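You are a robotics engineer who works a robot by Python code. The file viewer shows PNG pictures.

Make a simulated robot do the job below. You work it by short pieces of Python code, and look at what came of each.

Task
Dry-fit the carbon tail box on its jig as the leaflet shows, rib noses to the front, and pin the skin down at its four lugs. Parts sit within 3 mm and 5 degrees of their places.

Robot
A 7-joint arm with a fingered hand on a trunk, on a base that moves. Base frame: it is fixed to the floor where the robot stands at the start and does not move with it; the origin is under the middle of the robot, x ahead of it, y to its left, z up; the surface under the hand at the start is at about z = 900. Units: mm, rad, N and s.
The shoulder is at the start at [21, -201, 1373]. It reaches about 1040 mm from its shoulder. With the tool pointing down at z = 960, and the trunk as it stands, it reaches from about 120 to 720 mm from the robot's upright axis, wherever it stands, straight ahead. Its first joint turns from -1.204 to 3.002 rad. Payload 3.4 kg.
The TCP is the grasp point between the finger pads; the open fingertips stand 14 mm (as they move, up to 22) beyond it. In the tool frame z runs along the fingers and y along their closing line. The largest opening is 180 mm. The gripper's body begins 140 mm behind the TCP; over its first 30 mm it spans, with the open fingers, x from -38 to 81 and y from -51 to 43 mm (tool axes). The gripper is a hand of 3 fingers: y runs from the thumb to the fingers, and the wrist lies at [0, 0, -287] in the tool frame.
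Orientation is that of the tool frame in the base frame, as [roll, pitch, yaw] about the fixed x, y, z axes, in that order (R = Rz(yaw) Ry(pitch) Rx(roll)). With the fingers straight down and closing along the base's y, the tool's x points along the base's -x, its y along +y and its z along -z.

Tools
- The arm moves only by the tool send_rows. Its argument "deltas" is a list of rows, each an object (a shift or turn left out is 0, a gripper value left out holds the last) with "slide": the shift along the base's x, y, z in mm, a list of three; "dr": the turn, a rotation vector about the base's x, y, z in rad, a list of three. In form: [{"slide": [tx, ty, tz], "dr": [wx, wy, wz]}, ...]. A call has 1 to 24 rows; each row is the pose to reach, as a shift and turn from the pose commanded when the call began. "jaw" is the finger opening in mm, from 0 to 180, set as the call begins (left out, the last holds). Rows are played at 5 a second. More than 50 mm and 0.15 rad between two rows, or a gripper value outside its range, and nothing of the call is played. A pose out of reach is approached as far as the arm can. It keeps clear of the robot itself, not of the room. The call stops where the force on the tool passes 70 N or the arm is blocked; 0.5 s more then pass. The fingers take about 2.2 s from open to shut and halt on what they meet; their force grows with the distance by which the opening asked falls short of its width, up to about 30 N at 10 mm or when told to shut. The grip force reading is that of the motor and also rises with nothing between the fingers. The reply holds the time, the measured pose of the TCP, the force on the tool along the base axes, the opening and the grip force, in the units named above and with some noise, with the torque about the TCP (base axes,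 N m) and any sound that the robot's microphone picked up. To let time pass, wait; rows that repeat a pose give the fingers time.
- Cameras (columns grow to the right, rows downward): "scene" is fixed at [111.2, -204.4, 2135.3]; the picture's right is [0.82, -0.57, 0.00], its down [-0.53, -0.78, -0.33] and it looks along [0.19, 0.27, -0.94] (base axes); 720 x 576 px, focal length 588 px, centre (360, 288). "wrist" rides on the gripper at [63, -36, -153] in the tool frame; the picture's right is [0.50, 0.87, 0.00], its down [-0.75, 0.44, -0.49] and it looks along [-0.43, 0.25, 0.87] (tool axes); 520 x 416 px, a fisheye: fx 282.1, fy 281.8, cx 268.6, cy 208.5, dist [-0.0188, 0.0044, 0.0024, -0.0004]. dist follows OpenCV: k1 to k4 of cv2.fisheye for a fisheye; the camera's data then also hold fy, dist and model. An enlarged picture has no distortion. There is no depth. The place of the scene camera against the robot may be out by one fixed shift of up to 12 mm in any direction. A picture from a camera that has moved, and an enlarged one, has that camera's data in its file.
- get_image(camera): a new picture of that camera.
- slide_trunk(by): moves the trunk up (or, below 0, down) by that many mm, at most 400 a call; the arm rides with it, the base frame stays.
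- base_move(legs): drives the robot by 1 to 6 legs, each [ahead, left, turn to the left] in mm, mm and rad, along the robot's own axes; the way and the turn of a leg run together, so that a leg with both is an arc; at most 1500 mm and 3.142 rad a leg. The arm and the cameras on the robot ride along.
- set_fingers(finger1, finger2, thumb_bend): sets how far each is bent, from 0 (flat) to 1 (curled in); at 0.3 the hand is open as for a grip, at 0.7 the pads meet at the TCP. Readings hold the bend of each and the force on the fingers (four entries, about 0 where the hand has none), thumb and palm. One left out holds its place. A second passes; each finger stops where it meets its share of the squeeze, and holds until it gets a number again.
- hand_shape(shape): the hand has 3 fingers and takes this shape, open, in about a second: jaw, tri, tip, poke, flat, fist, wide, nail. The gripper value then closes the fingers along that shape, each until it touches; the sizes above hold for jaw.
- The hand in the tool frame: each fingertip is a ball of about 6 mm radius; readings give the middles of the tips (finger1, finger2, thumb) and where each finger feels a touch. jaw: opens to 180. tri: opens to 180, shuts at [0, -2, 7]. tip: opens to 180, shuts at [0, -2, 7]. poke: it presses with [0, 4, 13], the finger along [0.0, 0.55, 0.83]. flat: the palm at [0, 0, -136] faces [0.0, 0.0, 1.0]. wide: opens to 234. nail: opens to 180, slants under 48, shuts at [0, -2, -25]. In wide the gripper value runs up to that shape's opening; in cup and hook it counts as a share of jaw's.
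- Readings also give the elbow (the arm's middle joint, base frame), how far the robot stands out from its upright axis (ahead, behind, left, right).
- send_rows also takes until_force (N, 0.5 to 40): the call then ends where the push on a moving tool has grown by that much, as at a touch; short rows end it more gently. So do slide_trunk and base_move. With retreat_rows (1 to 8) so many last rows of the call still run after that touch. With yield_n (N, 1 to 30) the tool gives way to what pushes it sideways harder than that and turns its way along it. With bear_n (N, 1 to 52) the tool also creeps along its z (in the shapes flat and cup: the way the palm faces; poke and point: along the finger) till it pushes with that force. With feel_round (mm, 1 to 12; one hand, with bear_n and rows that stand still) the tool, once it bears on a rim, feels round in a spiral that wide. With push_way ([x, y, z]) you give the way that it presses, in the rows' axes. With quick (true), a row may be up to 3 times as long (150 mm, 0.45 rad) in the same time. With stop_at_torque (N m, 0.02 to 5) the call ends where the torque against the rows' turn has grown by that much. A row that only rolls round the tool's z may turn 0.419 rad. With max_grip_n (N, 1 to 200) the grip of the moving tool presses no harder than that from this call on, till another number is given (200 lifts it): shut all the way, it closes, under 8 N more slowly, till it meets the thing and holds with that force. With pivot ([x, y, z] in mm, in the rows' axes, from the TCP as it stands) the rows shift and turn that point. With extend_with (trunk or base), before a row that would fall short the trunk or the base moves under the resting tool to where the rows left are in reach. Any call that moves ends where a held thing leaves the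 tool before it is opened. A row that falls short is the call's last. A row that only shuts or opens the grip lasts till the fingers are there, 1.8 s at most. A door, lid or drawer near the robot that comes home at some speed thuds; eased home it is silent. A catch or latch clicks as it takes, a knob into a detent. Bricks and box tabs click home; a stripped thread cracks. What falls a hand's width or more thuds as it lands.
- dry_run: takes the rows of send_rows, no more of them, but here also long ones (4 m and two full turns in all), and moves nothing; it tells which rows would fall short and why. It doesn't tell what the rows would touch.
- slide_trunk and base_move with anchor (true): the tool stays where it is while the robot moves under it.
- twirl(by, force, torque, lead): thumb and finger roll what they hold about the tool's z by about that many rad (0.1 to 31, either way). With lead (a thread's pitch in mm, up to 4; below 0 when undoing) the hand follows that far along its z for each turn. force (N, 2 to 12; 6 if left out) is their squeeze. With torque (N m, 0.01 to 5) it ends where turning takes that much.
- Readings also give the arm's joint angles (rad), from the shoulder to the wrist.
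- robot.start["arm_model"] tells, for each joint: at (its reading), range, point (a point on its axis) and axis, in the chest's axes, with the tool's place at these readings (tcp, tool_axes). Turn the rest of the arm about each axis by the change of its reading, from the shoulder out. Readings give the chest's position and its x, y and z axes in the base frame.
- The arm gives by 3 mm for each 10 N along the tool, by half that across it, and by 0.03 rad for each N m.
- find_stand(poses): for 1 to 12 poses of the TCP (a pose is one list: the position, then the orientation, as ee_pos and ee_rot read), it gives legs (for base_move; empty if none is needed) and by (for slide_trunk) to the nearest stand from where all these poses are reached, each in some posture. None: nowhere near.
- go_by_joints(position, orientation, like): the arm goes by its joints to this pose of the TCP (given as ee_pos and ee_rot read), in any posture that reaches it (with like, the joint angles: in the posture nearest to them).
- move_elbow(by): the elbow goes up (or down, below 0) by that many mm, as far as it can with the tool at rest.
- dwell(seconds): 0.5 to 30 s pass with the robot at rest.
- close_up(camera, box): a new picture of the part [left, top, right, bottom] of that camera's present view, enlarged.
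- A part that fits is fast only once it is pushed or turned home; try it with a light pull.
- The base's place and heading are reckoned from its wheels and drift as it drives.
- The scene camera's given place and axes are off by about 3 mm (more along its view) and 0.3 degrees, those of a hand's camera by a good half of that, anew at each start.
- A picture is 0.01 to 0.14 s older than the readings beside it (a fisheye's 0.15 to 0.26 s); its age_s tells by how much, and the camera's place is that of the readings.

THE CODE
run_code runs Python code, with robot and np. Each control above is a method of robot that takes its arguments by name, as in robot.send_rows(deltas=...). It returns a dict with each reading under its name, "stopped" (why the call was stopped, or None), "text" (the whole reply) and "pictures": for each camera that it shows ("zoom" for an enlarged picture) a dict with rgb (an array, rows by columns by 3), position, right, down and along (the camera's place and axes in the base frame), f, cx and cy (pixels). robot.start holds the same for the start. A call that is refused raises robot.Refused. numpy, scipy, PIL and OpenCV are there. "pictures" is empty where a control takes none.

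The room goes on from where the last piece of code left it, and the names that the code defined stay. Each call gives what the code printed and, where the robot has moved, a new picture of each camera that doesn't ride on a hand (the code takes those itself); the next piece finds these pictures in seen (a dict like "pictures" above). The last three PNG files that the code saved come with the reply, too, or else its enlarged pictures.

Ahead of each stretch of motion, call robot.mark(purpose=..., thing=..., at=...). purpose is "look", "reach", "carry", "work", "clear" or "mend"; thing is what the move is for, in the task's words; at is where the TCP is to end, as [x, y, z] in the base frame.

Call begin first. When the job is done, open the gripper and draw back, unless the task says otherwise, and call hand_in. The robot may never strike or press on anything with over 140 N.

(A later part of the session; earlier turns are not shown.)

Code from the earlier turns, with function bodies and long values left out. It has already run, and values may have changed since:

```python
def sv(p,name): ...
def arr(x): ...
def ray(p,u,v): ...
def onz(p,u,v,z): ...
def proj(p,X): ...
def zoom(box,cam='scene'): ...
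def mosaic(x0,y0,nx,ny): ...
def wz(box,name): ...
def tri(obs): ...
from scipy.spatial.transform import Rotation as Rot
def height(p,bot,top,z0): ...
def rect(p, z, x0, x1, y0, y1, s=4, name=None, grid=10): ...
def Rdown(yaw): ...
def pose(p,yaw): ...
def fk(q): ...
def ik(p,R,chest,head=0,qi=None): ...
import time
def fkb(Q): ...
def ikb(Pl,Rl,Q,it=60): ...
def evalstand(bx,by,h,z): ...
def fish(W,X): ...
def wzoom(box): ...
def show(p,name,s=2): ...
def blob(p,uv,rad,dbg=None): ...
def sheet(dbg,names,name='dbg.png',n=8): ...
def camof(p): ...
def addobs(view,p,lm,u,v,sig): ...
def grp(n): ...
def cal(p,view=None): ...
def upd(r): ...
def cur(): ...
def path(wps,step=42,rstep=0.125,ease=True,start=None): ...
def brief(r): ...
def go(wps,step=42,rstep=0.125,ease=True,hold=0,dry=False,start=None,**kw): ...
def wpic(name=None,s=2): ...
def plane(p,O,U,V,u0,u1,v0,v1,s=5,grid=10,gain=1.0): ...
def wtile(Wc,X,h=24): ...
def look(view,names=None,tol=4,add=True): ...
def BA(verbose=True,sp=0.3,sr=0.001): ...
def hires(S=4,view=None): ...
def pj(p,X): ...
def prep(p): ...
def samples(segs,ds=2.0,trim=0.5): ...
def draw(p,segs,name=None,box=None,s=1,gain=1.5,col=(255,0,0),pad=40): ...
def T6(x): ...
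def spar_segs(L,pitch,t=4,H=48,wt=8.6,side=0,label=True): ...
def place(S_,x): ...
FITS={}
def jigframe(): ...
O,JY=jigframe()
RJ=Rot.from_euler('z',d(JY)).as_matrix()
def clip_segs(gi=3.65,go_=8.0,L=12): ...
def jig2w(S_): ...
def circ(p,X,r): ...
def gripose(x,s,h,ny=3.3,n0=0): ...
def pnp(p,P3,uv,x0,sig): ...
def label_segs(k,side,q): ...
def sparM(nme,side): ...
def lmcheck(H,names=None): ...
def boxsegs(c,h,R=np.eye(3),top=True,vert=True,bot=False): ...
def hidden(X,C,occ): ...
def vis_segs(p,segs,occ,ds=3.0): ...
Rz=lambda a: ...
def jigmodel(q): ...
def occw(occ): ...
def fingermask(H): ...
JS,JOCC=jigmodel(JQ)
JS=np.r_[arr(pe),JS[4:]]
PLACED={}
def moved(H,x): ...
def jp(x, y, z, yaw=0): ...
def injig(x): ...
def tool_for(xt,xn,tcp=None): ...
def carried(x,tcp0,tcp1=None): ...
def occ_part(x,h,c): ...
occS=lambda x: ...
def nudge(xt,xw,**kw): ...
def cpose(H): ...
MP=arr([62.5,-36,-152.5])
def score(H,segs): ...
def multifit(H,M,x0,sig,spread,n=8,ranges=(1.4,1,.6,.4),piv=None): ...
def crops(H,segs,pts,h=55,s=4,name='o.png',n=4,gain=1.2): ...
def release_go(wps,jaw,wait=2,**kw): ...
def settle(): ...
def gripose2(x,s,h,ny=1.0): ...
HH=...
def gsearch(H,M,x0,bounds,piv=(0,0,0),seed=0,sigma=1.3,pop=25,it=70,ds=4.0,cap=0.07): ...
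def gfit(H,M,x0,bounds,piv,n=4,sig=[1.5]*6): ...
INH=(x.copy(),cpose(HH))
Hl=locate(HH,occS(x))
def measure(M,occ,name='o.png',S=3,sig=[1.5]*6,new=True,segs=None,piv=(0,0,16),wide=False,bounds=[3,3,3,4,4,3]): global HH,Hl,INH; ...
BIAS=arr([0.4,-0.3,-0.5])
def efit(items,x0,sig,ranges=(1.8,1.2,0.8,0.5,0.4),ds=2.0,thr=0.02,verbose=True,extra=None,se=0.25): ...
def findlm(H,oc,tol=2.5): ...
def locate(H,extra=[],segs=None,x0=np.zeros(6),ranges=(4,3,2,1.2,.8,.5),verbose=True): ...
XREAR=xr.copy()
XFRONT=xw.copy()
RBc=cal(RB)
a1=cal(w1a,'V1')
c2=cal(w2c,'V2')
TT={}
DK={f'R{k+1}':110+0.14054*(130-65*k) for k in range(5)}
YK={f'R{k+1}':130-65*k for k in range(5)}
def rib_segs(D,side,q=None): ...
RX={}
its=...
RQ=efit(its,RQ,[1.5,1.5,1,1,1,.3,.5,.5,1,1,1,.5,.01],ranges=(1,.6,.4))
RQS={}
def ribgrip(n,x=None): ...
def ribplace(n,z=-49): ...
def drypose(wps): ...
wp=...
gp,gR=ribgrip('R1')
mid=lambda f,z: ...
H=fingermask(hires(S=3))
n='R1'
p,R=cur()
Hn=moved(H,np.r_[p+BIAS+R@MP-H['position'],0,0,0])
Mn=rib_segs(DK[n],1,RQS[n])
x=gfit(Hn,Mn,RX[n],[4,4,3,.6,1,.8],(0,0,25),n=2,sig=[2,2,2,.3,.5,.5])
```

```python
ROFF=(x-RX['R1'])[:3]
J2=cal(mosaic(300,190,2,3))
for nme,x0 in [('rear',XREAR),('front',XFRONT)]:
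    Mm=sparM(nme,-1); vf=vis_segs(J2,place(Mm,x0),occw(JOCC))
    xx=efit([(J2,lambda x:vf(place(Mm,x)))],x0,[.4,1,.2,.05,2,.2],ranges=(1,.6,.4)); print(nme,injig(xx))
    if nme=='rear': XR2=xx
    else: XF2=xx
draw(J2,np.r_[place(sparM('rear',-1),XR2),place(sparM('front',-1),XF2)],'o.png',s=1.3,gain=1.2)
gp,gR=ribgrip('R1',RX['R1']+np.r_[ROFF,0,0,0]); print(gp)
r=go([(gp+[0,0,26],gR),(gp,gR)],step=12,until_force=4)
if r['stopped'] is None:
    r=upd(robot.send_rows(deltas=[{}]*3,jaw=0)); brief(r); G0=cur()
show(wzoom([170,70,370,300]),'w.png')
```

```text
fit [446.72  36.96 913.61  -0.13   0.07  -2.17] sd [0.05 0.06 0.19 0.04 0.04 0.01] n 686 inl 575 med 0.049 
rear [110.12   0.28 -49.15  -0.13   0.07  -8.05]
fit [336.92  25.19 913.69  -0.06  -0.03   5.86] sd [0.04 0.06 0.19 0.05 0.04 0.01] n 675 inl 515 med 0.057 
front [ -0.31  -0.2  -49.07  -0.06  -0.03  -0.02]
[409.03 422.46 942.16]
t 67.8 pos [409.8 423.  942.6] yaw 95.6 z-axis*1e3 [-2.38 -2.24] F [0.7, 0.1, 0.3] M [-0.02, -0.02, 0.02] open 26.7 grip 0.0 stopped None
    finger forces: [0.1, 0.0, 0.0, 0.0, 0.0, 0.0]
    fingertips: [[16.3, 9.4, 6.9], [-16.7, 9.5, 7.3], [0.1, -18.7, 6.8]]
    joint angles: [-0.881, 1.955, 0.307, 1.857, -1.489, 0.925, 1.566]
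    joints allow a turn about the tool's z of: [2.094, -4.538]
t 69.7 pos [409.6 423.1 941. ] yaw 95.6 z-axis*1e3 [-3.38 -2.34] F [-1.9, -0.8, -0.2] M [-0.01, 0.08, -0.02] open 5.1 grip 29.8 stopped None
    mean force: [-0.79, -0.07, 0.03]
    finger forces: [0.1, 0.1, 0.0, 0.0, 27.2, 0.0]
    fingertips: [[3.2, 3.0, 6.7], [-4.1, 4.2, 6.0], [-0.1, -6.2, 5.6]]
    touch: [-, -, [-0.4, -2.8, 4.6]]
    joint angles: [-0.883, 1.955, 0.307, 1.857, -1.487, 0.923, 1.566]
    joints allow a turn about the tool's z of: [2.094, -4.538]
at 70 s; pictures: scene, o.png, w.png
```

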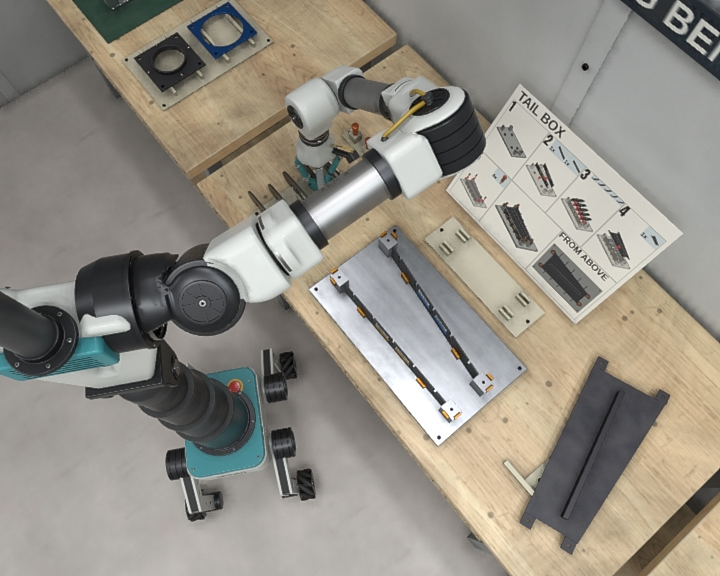

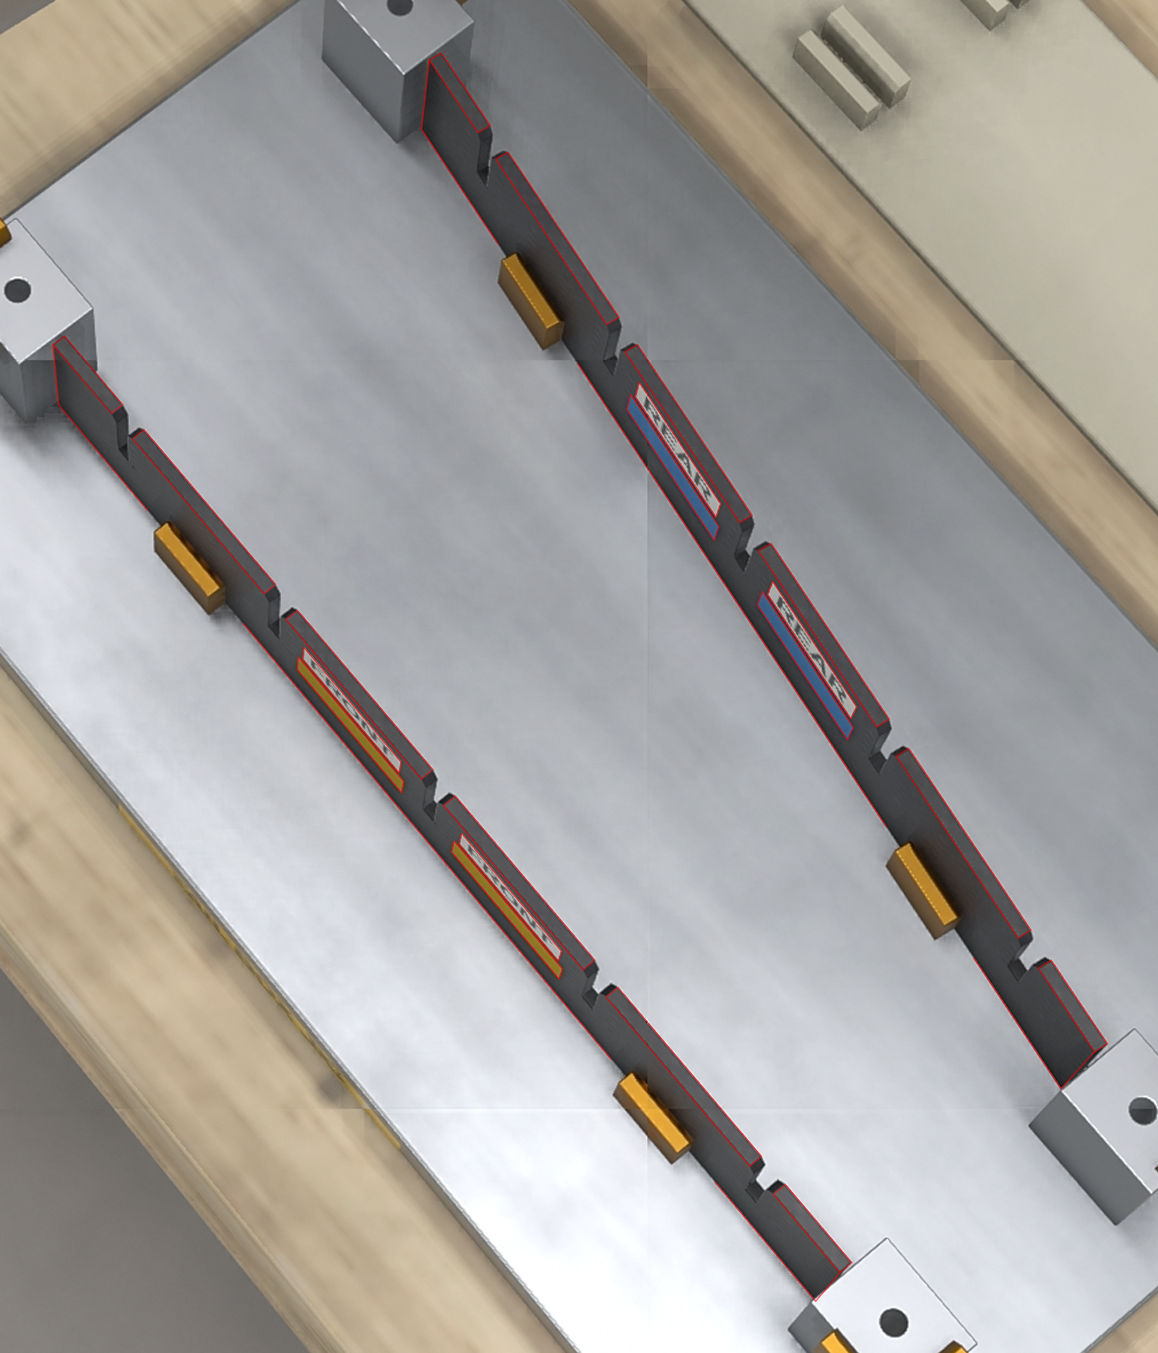

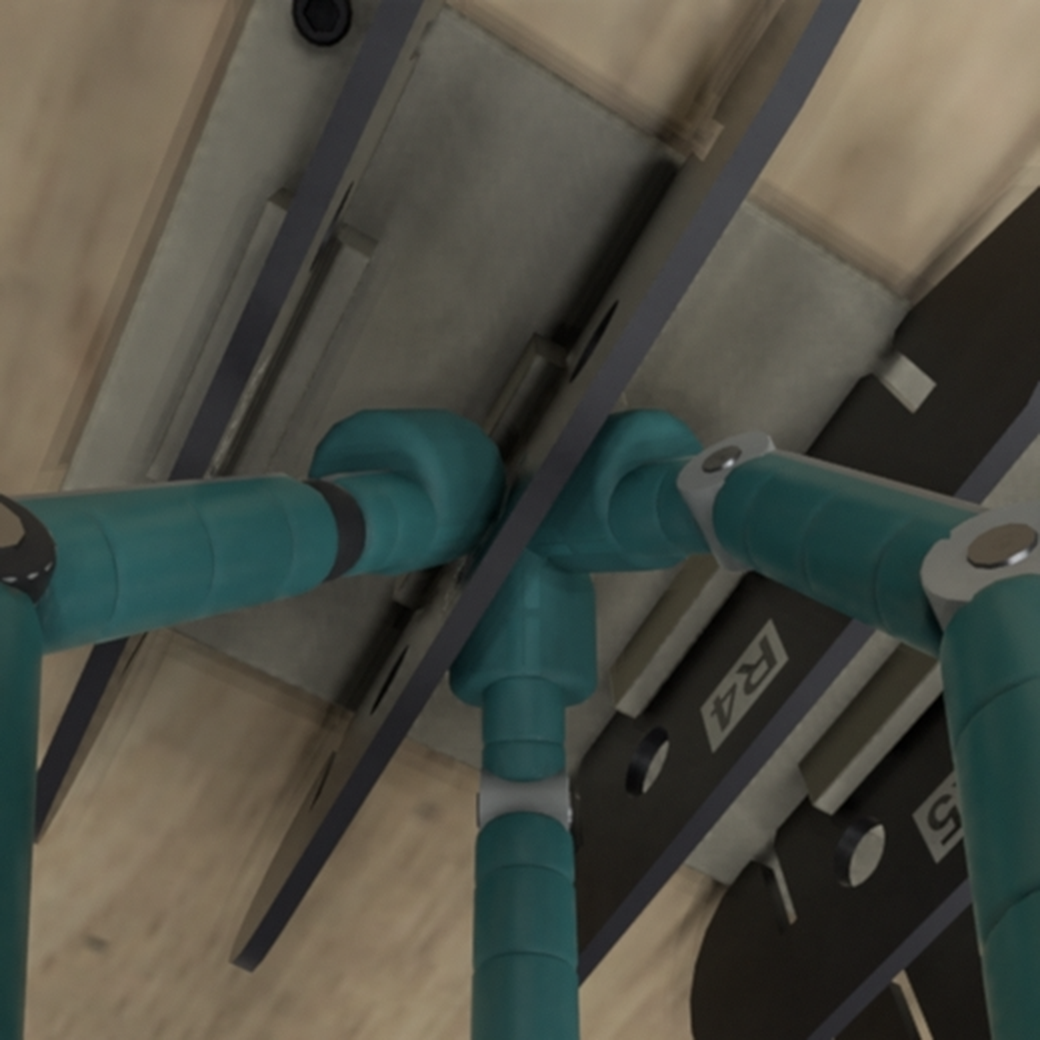

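```python
XREAR,XFRONT=XR2,XF2
def sparRef(nme,x):
    xx=FITS[nme]; return place(np.r_[spar_segs(xx[6],xx[7],4,49,9.2,0),label_segs(xx[7],1,FITS[nme+'lab']),label_segs(xx[7],-1,FITS[nme+'lab'])],x)
occSp=lambda x:occ_part(x,[2.2,162,24.7],[0,0,24.5])
PLACED['rear']=(sparRef('rear',XREAR),occSp(XREAR)); PLACED['front']=(sparRef('front',XFRONT),occSp(XFRONT))
def REF(): return np.r_[jig2w(JS),PLACED['rear'][0],PLACED['front'][0]]
def occR(n): 
    D=DK[n]; return lambda x:occ_part(x,[2.6,D/2+20,25],[0,0,24.5])+occ_part(x,[2.6,D/2+40,14],[0,-7,24.5])
def nominal(H):
    p,R=cur(); return moved(H,np.r_[p+BIAS+R@MP-H['position'],0,0,0])
def inhand(M,x0,piv,bounds=[3,3,3,3,7,3],name=None):
    global INH,HH
    HH=fingermask(hires(S=3)); Hn=nominal(HH); x=gfit(Hn,M,x0,bounds,piv,n=3); INH=(x.copy(),cpose(Hn))
    if name: draw(Hn,place(M,x),name,s=1)
    return x
def carry_rib(n,x,zh=4):
    tp,tR=tool_for(ribplace(n,zh),x); p,R=cur(); rv=Rot.from_matrix(tR@R.T).as_rotvec(); Rf=lambda f:Rot.from_rotvec(f*rv).as_matrix()@R
    mid=lambda f,z:np.r_[(p*(1-f)+tp*f)[:2],z]; zc=tp[2]+20
    wp=[(p+[0,0,28],R),(mid(.02,p[2]+58),R),(mid(.2,zc),Rf(.2)),(mid(.85,zc),Rf(.93)),(mid(.99,tp[2]+9),tR),(tp,tR)]
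    rows=path(wp,step=36,rstep=.13); print(len(rows),robot.dry_run(deltas=rows)['text'].split('\n')[0])
    robot.mark(purpose='carry',thing='rib '+n,at=(tp-[0,0,49+zh]).round(1).tolist())
    r=upd(robot.send_rows(deltas=rows)); brief(r); settle(); return r
n='R1'; M=rib_segs(DK[n],1,RQS[n])
x=inhand(M,RX[n]+np.r_[ROFF,0,0,0],(0,-2,32))
r=carry_rib(n,x)
xw=measure(M,occR(n),segs=REF(),piv=(0,-2,32),bounds=[2,2,2,4,6,4])
```

```text
scores [89, 89, 89]
fit [409.79 425.02 903.11   0.06   5.19   5.88] sd [0.05 0.07 0.22 0.19 0.05 0.02] n 417 inl 408 med 0.033 
16 every row is in reach
t 74.1 pos [ 390.7  160.  1006.8] yaw 185.79 z-axis*1e3 [-8.72 86.04] F [-0.8, 0.7, -0.9] M [-0.04, 0.01, 0.02] open 5.6 grip 30.0 stopped None
    finger forces: [0.1, 0.1, 0.0, 0.0, 29.0, 0.1]
    fingertips: [[3.2, 3.0, 6.7], [-3.1, 4.8, 6.4], [-0.1, -6.2, 5.6]]
    touch: [-, -, [0.1, -3.1, 4.3]]
    joint angles: [-0.988, 0.627, 1.192, 2.271, -1.89, 1.784, -0.691]
    joints allow a turn about the tool's z of: [3.665, -2.269]
t 74.7 pos [ 390.6  160.2 1006.7] yaw 185.79 z-axis*1e3 [-8.72 86.04] F [-0.3, 0.3, -0.2] M [-0.01, -0.02, 0.03] open 5.6 grip 30.4 stopped None
    mean force: [-0.28, -0.17, -0.81]
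    finger forces: [0.0, 0.0, 0.1, 0.0, 29.1, 0.0]
    fingertips: [[3.2, 3.0, 6.7], [-3.1, 4.8, 6.4], [-0.1, -6.2, 5.6]]
    touch: [-, -, [0.7, -2.8, 4.7]]
    joint angles: [-0.988, 0.627, 1.19, 2.271, -1.89, 1.784, -0.691]
scores [40, 40]
fit [387.95 164.15 968.48  -0.02  -4.84  95.42] sd [0.09 0.08 0.33 0.25 0.13 0.06] n 235 inl 167 med 0.086 
score 40 slip [-0.56  1.55 -0.12 -0.1  -4.85 -0.6 ]
['hRR', 'hRL', 'k15']
fit [-0.99 -0.29 -0.18 -0.17  0.25  0.05] sd [0.15 0.13 0.14 0.03 0.04 0.01] n 1340 inl 1042 med 0.119 [-0.01 -0.05 -0.07 -0.03 -0.04 -0.06]
seen tcp - read tcp [-0.75 -0.95 -0.96] [ 0.08  0.04 -0.01]
IN JIG [ 62.78 132.1    5.88   0.25  -4.7   89.57]
at 75 s; pictures: scene, o.png
```

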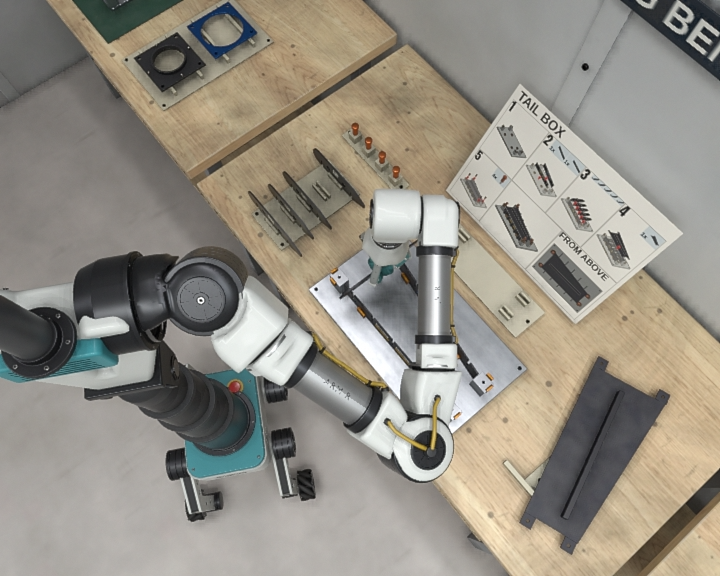

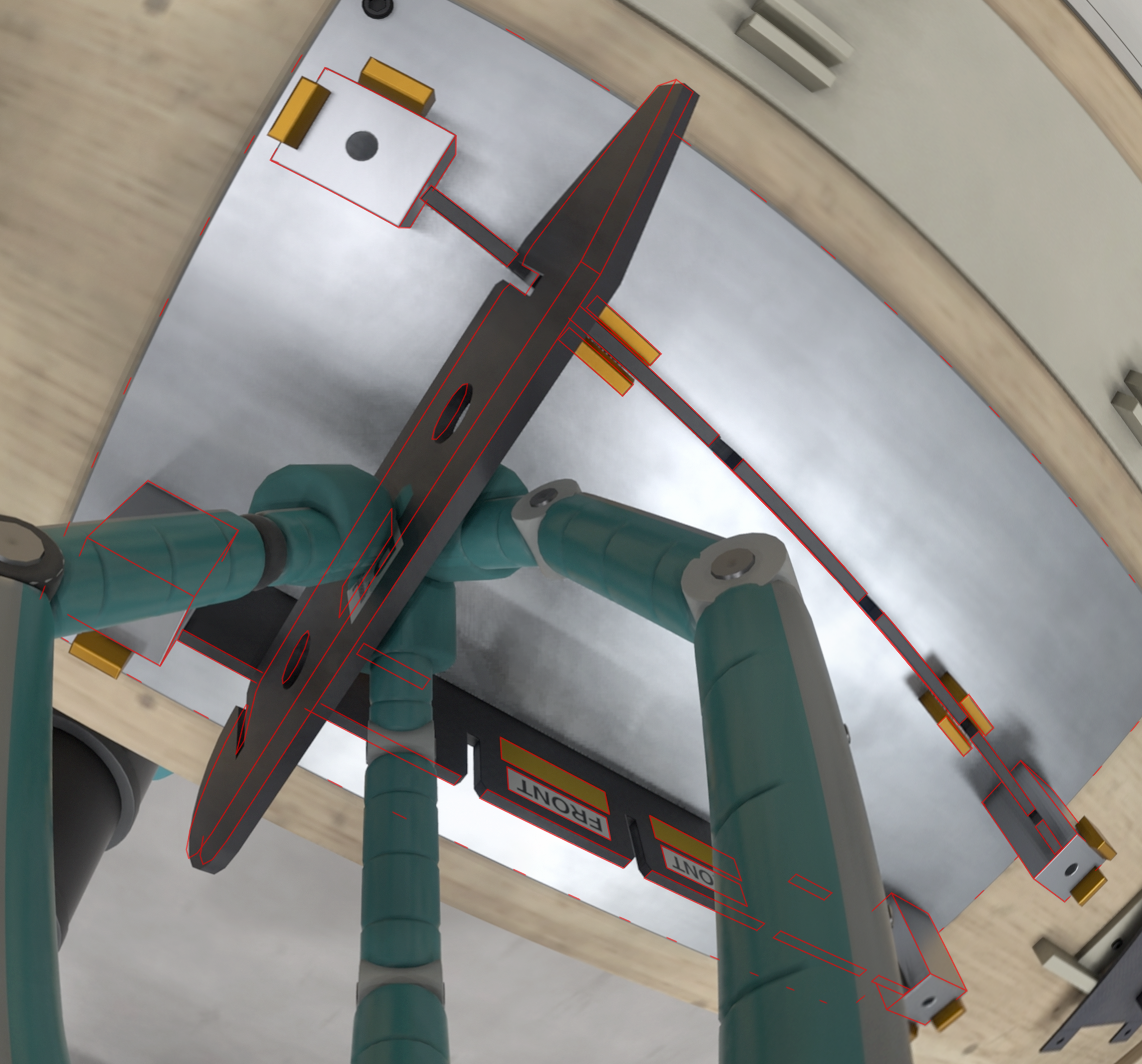

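```python
xw=measure(M,occR(n),segs=REF(),piv=(0,-2,32),bounds=[4,3,3,4,12,4],new=False,wide=True)
```

```text
scores [90, 90]
fit [387.64 166.6  970.42   0.75 -12.09  95.12] sd [0.05 0.03 0.15 0.13 0.06 0.04] n 421 inl 400 med 0.05 
score 90 slip [-0.31  2.45  1.95  0.76 -7.25 -0.3 ]
['hRR', 'hRL', 'k15']
fit [-0.99 -0.26 -0.19 -0.17  0.25  0.05] sd [0.15 0.13 0.14 0.03 0.04 0.01] n 1334 inl 1033 med 0.12 [-0.02 -0.05 -0.06 -0.03 -0.04 -0.06]
seen tcp - read tcp [-0.75 -0.94 -0.97] [ 0.07  0.04 -0.01]
IN JIG [ 62.73 134.59   7.81   1.02 -11.95  89.23]
at 75 s; pictures: o.png
```

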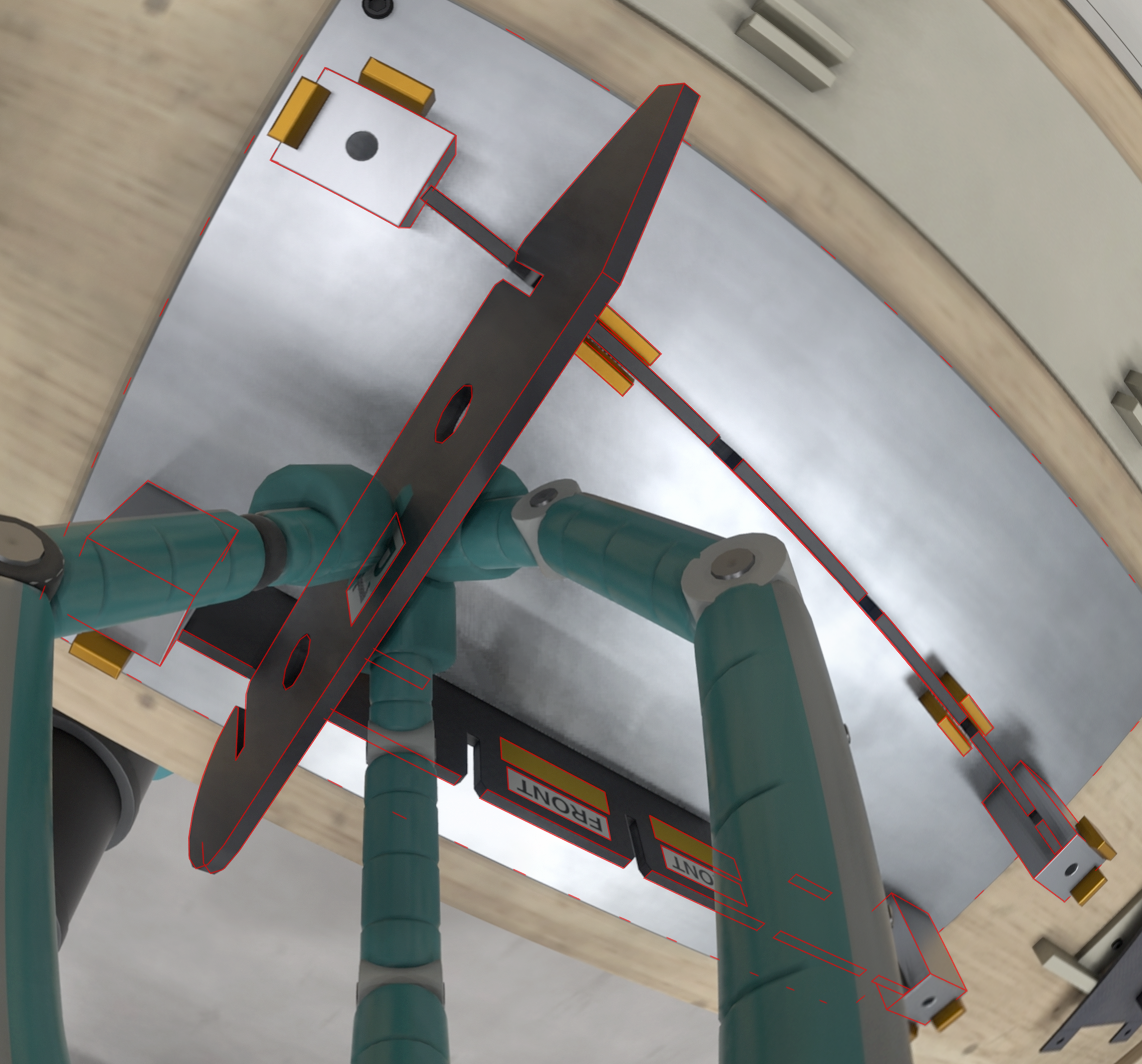

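```python
def ribtarget(n,z):
    k=2-list(DK).index(n); F_=place(arr([[0,k*FITS['front'][7],49]]),XFRONT)[0]; R_=place(arr([[0,k*FITS['rear'][7],49]]),XREAR)[0]
    c_=(F_+R_)/2; U=F_-R_; return np.r_[c_[:2],O[2]+z,0,0,np.degrees(np.arctan2(-U[0],U[1]))]
def riberr(n,xw):
    t=ribtarget(n,0); p,R=T6(t); q,Q=T6(xw); e=np.r_[R.T@(q-p),np.degrees(Rot.from_matrix(R.T@Q).as_euler('xyz'))]
    print('ERR across, along, z, pitch, roll, yaw',e); return e
print(injig(ribtarget(n,0))); riberr(n,xw)
r=nudge(ribtarget(n,3),xw,step=6,rstep=.06); settle()
xw=measure(M,occR(n),segs=REF(),piv=(0,-2,32),bounds=[3,2,2,4,10,4]); e=riberr(n,xw)
```

```text
[ 64.15 130.24   0.     0.     0.    90.19]
ERR across, along, z, pitch, roll, yaw [  4.35   1.41   7.81   1.02 -11.95  -0.96]
delta [ 0.5  3.4 -4.3]
t 76.6 pos [ 391.2  163.7 1002.9] yaw 186.71 z-axis*1e3 [  29.59 -113.62] F [1.0, -0.4, -0.4] M [0.01, 0.01, 0.01] open 5.6 grip 30.1 stopped None
    finger forces: [0.0, 0.0, 0.0, 0.0, 29.2, 0.0]
    fingertips: [[3.2, 3.0, 6.7], [-3.1, 4.8, 6.4], [-0.1, -6.2, 5.6]]
    touch: [-, -, [-0.2, -3.2, 5.3]]
    joint angles: [-0.979, 0.815, 1.066, 2.297, -1.977, 1.885, -0.499]
    joints allow a turn about the tool's z of: [3.491, -2.443]
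t 77.1 pos [ 391.1  163.7 1002.9] yaw 186.71 z-axis*1e3 [  29.59 -113.62] F [-0.3, 0.3, 0.6] M [0.02, 0.0, -0.01] open 5.6 grip 30.3 stopped None
    mean force: [0.25, 0.08, -0.23]
    finger forces: [0.0, 0.1, 0.0, 0.0, 29.1, 0.0]
    fingertips: [[3.2, 3.0, 6.7], [-3.1, 4.8, 6.4], [-0.1, -6.2, 5.6]]
    touch: [-, -, [-0.2, -3.4, 4.9]]
    joint angles: [-0.979, 0.815, 1.066, 2.297, -1.977, 1.885, -0.499]
score 89 slip [-0.04  0.05  0.04  0.06 -0.09 -0.03]
['hRL']
fit [-1.61  0.57 -1.18 -0.2   0.43  0.1 ] sd [0.18 0.13 0.17 0.03 0.05 0.02] n 1180 inl 635 med 0.219 [0.01 0.07]
seen tcp - read tcp [-1.58 -1.08 -1.57] [0.06 0.25 0.18]
IN JIG [ 63.15 130.73   2.75   0.23  -0.42  90.45]
ERR across, along, z, pitch, roll, yaw [ 0.49  1.    2.75  0.23 -0.42  0.26]
at 77 s; pictures: scene, o.png
```

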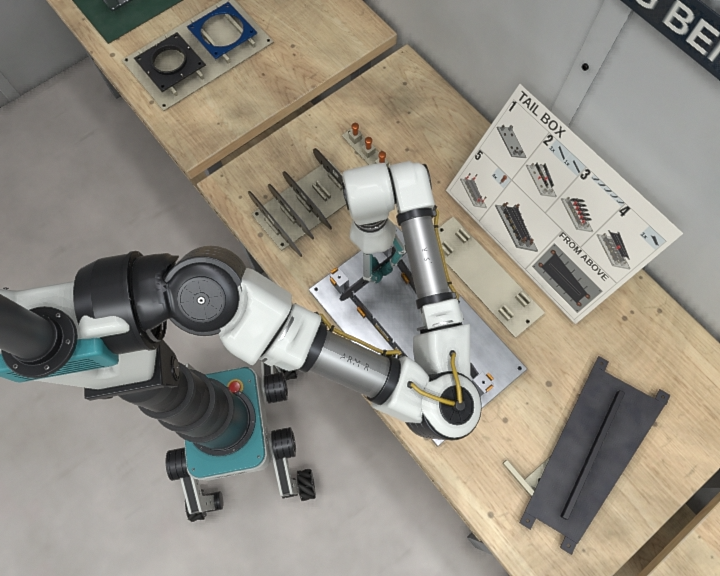

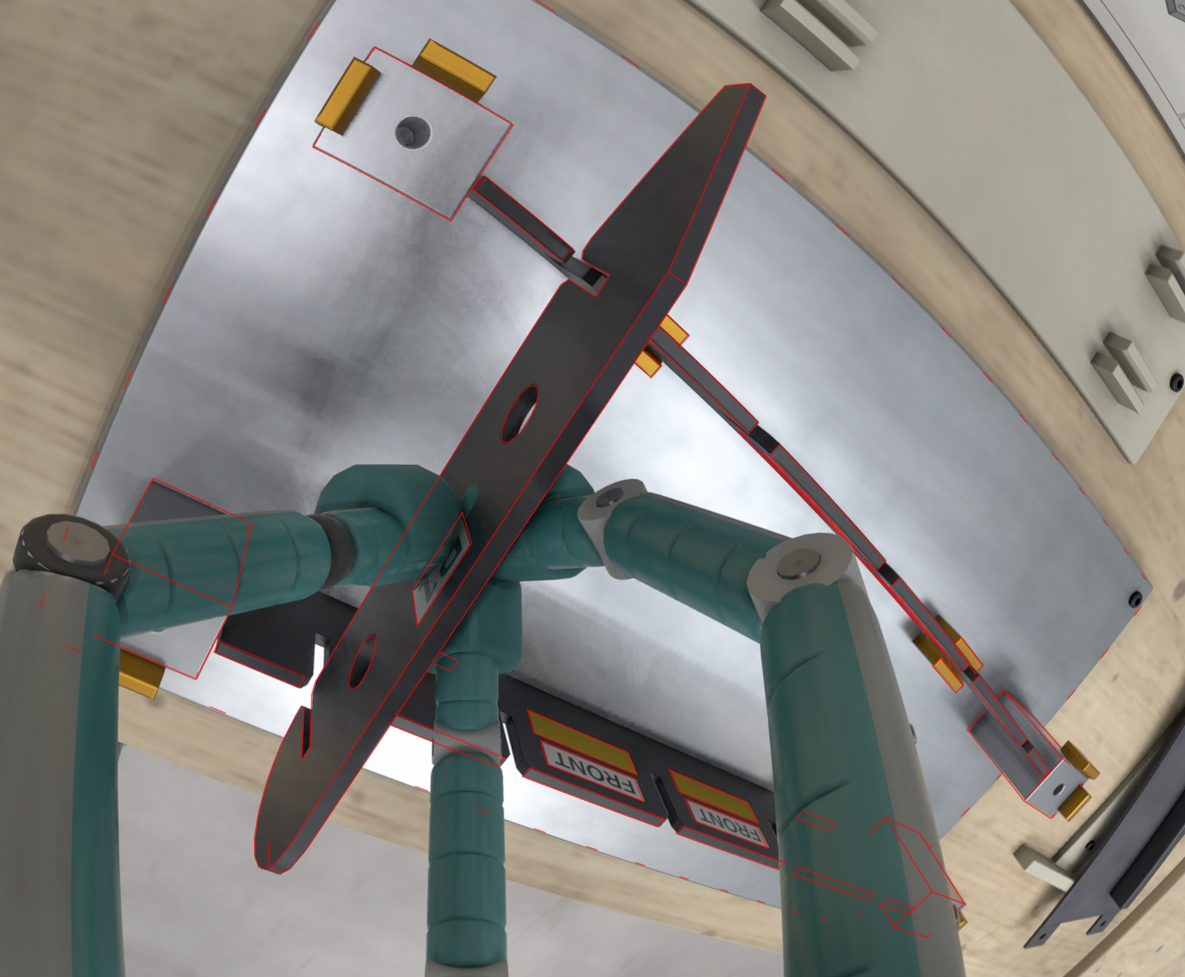

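```python
def REF():
    p,R=cur(); C=p+R@MP; out=[jig2w(JS)]
    for nme,x in [('rear',XREAR),('front',XFRONT)]:
        xx=FITS[nme]; S_=spar_segs(xx[6],xx[7],4,49,9.2,0); q,Q=T6(x); nn=(C-q)@Q[:,0]
        if abs(nn)>45: S_=np.r_[S_,label_segs(xx[7],np.sign(nn),FITS[nme+'lab'])]
        out.append(place(S_,x))
    return np.concatenate(out)
xw=measure(M,occR(n),segs=REF(),piv=(0,-2,32),new=False,name=None); e=riberr(n,xw)
crops(Hl,np.r_[Hl['vis'],place(M,xw)],[jig2w(arr(q)) for q in [(135,165,0),(128,130,0),(119,65,0),(0,140,0),(0,0,0),(110,0,0),(85,-165,0),(135,185,0)]])
```

```text
score 89 slip [ 0.    0.   -0.   -0.01 -0.    0.  ]
[]
fit [ 3.62  0.04 -1.96 -0.14  0.76 -0.07] sd [0.26 0.16 0.23 0.04 0.07 0.02] n 622 inl 340 med 0.187 
seen tcp - read tcp [ 2.63 -1.29 -2.11] [0.12 0.58 0.02]
IN JIG [ 67.12 130.15   2.23   0.55  -0.52  90.29]
ERR across, along, z, pitch, roll, yaw [-0.1  -2.97  2.23  0.55 -0.52  0.09]
at 77 s; pictures: o.png
```

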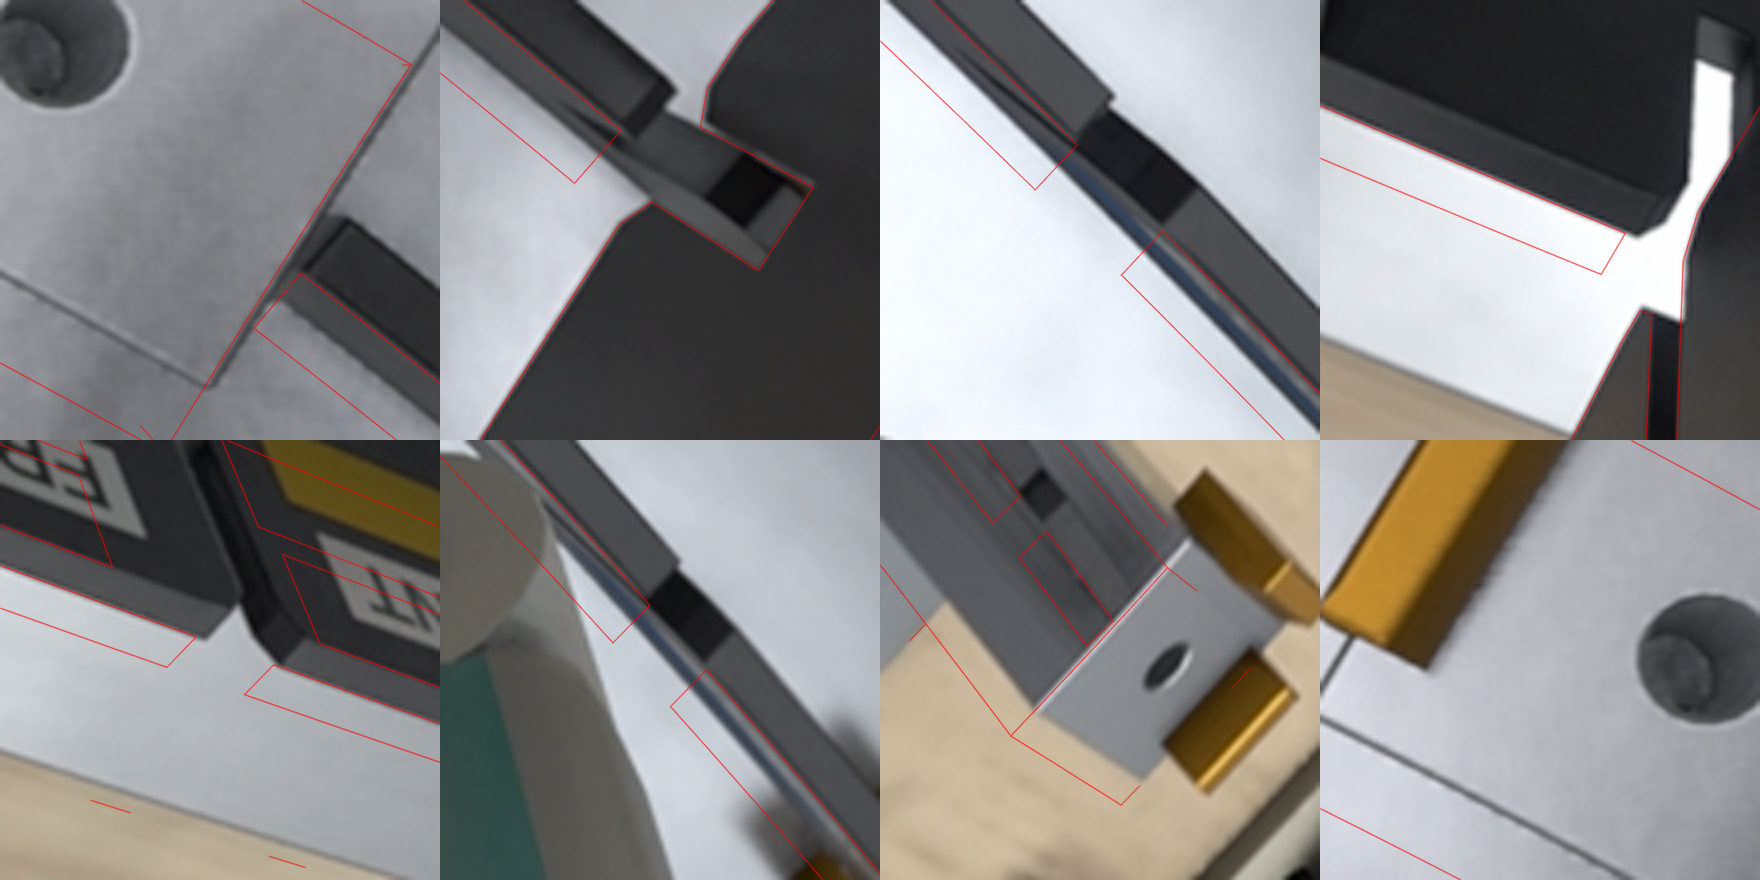

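```python
def locate(H,extra=[],segs=None,x0=np.zeros(6),ranges=None,verbose=True,n=2):
    Sw=jig2w(JS) if segs is None else segs; oc=occw(JOCC)+list(extra)+[o for v in PLACED.values() for o in v[1]]
    prep(H); H0=moved(H,x0); Sv=vis_segs(H0,Sw,oc)(Sw); C=H['position']
    tf=lambda X,x:(X-C-x[:3])@Rot.from_rotvec(np.radians(x[3:6])).as_matrix()+C
    best=None; scs=[]
    for k in range(n):
        xg,s_=gsearch(H0,Sv,np.zeros(6),[3.5,3.5,3.5,.5,.5,.4],piv=cur()[0],seed=k,pop=16,it=45,ds=5,sigma=1.6)
        pg,Rg=T6(xg); x=np.r_[Rg.T@(H0['position']-pg)-C,np.degrees(Rot.from_matrix(Rg.T).as_rotvec())]
        x=efit([(H,lambda x:tf(Sv,x))],x,[2,2,2,.3,.3,.3],ranges=(.8,.6),ds=3,verbose=False); s_=score(H,tf(Sv,x)); scs.append(round(s_))
        if best is None or s_>best[0]: best=(s_,x)
    x=best[1]; L_=findlm(moved(H,x),oc,tol=1.5); ex=None
    if L_:
        XL=arr([l[1] for l in L_]); UL=arr([l[2] for l in L_]); WL=arr([l[3] for l in L_])[:,None]
        ex=lambda x:((pj(H,tf(XL,x))-UL)*WL).ravel()
    if verbose: print(scs,[l[0] for l in L_])
    x=efit([(H,lambda x:tf(Sv,x))],x,[2,2,2,.3,.3,.3],ranges=(.7,.5,.5),ds=2,extra=ex,se=0.35,verbose=verbose)
    q=moved(H,x); q['vis']=Sv; q['dx']=x; return q
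BIAS=arr([0,-0.8,-0.7])
t0=time.time(); xw=measure(M,occR(n),segs=REF(),piv=(0,-2,32),new=False,name=None); e=riberr(n,xw); print(time.time()-t0)
crops(Hl,np.r_[Hl['vis'],place(M,xw)],[jig2w(arr(q)) for q in [(135,165,0),(128,130,0),(119,65,0),(0,140,0),(0,0,0),(110,0,0),(85,-165,0),(135,185,0)]])
```

```text
score 89 slip [-0.   -0.   -0.01 -0.   -0.    0.  ]
[227, 228] ['sRR', 'hRL', 'k11']
fit [-3.19 -0.02 -0.17 -0.   -0.04 -0.02] sd [0.14 0.11 0.14 0.03 0.04 0.01] n 1016 inl 770 med 0.111 [ 0.   -0.11  0.02  0.07  0.02  0.05]
seen tcp - read tcp [-2.08 -1.04 -1.21] [ 0.26 -0.22  0.07]
IN JIG [ 62.96 130.92   3.08  -0.26  -0.57  90.34]
ERR across, along, z, pitch, roll, yaw [ 0.68  1.19  3.08 -0.26 -0.57  0.15]
5.210253953933716
at 77 s; pictures: o.png
```

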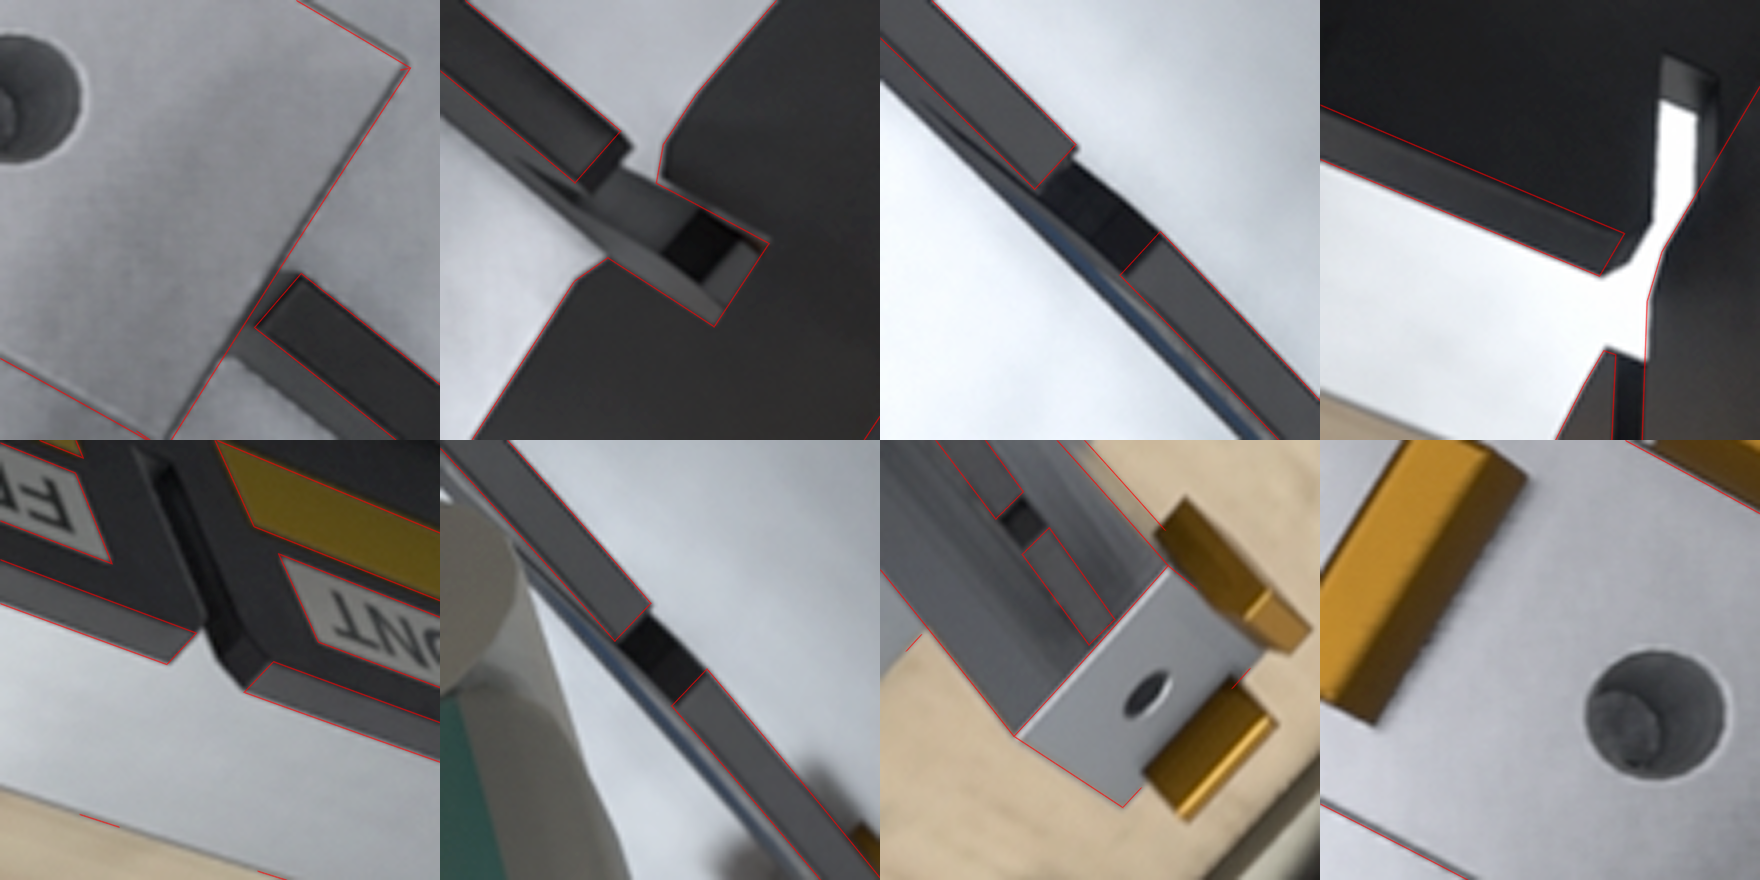

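```python
def lower(n,xw,z0,z1,uf=4,step=4.5):
    w1=tool_for(ribtarget(n,z0),xw); w2=tool_for(ribtarget(n,z1),xw)
    r=go([w1,w2],step=step,rstep=.04,until_force=uf); settle(); return r
r=lower(n,xw,0.5,-21)
xw=measure(M,occR(n),segs=REF(),piv=(0,-2,32),bounds=[3,2,2,4,10,4],name=None); e=riberr(n,xw)
if r['stopped'] is None and np.abs(e[:2]).max()<1.3 and np.abs(e[3:]).max()<1.5:
    r=lower(n,xw,-23.5,-51.5,uf=6,step=3.5)
    xw=measure(M,occR(n),segs=REF(),piv=(0,-2,32),bounds=[3,2,2,4,10,4]); e=riberr(n,xw)
else: draw(Hl,np.r_[Hl['vis'],place(M,xw)],'o.png')
```

```text
t 79.3 pos [392.1 162.9 978.4] yaw 186.3 z-axis*1e3 [  21.44 -120.65] F [-0.5, 0.2, -0.9] M [0.0, -0.02, 0.0] open 5.6 grip 30.4 stopped None
    finger forces: [0.1, 0.1, 0.0, 0.0, 29.2, 0.1]
    fingertips: [[3.2, 3.0, 6.7], [-3.1, 4.8, 6.4], [-0.1, -6.2, 5.6]]
    touch: [-, -, [0.1, -2.7, 5.3]]
    joint angles: [-0.979, 0.808, 1.0, 2.269, -2.023, 1.838, -0.499]
    joints allow a turn about the tool's z of: [3.491, -2.443]
t 79.8 pos [391.9 163.2 978.3] yaw 186.3 z-axis*1e3 [  21.44 -120.65] F [-0.3, -0.4, -0.5] M [0.02, 0.0, -0.03] open 5.6 grip 29.9 stopped None
    mean force: [-0.23, -0.16, -0.77]
    finger forces: [0.0, 0.0, 0.1, 0.1, 29.2, 0.1]
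    fingertips: [[3.2, 3.0, 6.7], [-3.1, 4.8, 6.4], [-0.1, -6.2, 5.6]]
    touch: [-, -, [-0.2, -3.1, 5.0]]
    joint angles: [-0.979, 0.808, 1.0, 2.269, -2.023, 1.838, -0.499]
score 82 slip [-0.04  0.02  0.01  0.09 -0.05  0.04]
[229, 229] ['sRR', 'hRL']
fit [-3.06  0.06 -0.05  0.01 -0.05 -0.  ] sd [0.13 0.09 0.14 0.03 0.04 0.01] n 1017 inl 815 med 0.116 [-0.   -0.09  0.03  0.04]
seen tcp - read tcp [-2.36 -0.76 -0.73] [ 0.24 -0.29  0.03]
IN JIG [ 63.17 130.45 -21.01   0.21  -0.24  89.88]
ERR across, along, z, pitch, roll, yaw [  0.21   0.98 -21.01   0.21  -0.24  -0.32]
t 82.2 pos [392.7 161.8 949.9] yaw 186.77 z-axis*1e3 [  29.02 -124.67] F [-1.1, 0.3, 2.5] M [-0.04, -0.02, -0.01] open 5.7 grip 30.3 stopped None
    finger forces: [0.0, 0.0, 0.0, 0.0, 29.8, 0.1]
    fingertips: [[3.2, 3.0, 6.7], [-4.3, 4.3, 5.9], [-0.1, -6.2, 5.6]]
    touch: [-, -, [0.4, -2.6, 5.4]]
    joint angles: [-0.979, 0.801, 0.923, 2.243, -2.084, 1.773, -0.513]
    joints allow a turn about the tool's z of: [3.665, -2.443]
t 82.7 pos [392.7 161.9 949.8] yaw 186.76 z-axis*1e3 [  30.87 -123.45] F [1.0, 1.3, 2.5] M [0.02, -0.01, 0.01] open 5.7 grip 29.9 stopped None
    mean force: [-0.52, -0.17, 2.45]
    finger forces: [0.0, 0.0, 0.0, 0.1, 30.1, 0.0]
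    fingertips: [[3.2, 3.0, 6.7], [-4.3, 4.3, 5.9], [-0.1, -6.2, 5.6]]
    touch: [-, -, [0.2, -2.9, 4.9]]
    joint angles: [-0.979, 0.799, 0.923, 2.241, -2.084, 1.772, -0.515]
scores [80, 80]
fit [390.92 161.6  914.59   0.05  -0.52  96.04] sd [0.06 0.06 0.15 0.13 0.07 0.05] n 381 inl 343 med 0.059 
score 80 slip [-0.22  0.19  0.2   0.18 -0.53 -0.25]
[237, 237] ['hRL']
fit [-2.9   0.02 -1.06 -0.02 -0.07 -0.01] sd [0.11 0.08 0.11 0.02 0.04 0.01] n 1060 inl 858 med 0.115 [ 0.05 -0.02]
seen tcp - read tcp [-1.7   0.42 -0.71] [ 0.18 -0.25  0.04]
IN JIG [ 64.68 130.2  -49.31  -0.02  -0.49  90.15]
ERR across, along, z, pitch, roll, yaw [ -0.05  -0.53 -49.31  -0.02  -0.49  -0.04]
at 83 s; pictures: scene, o.png
```

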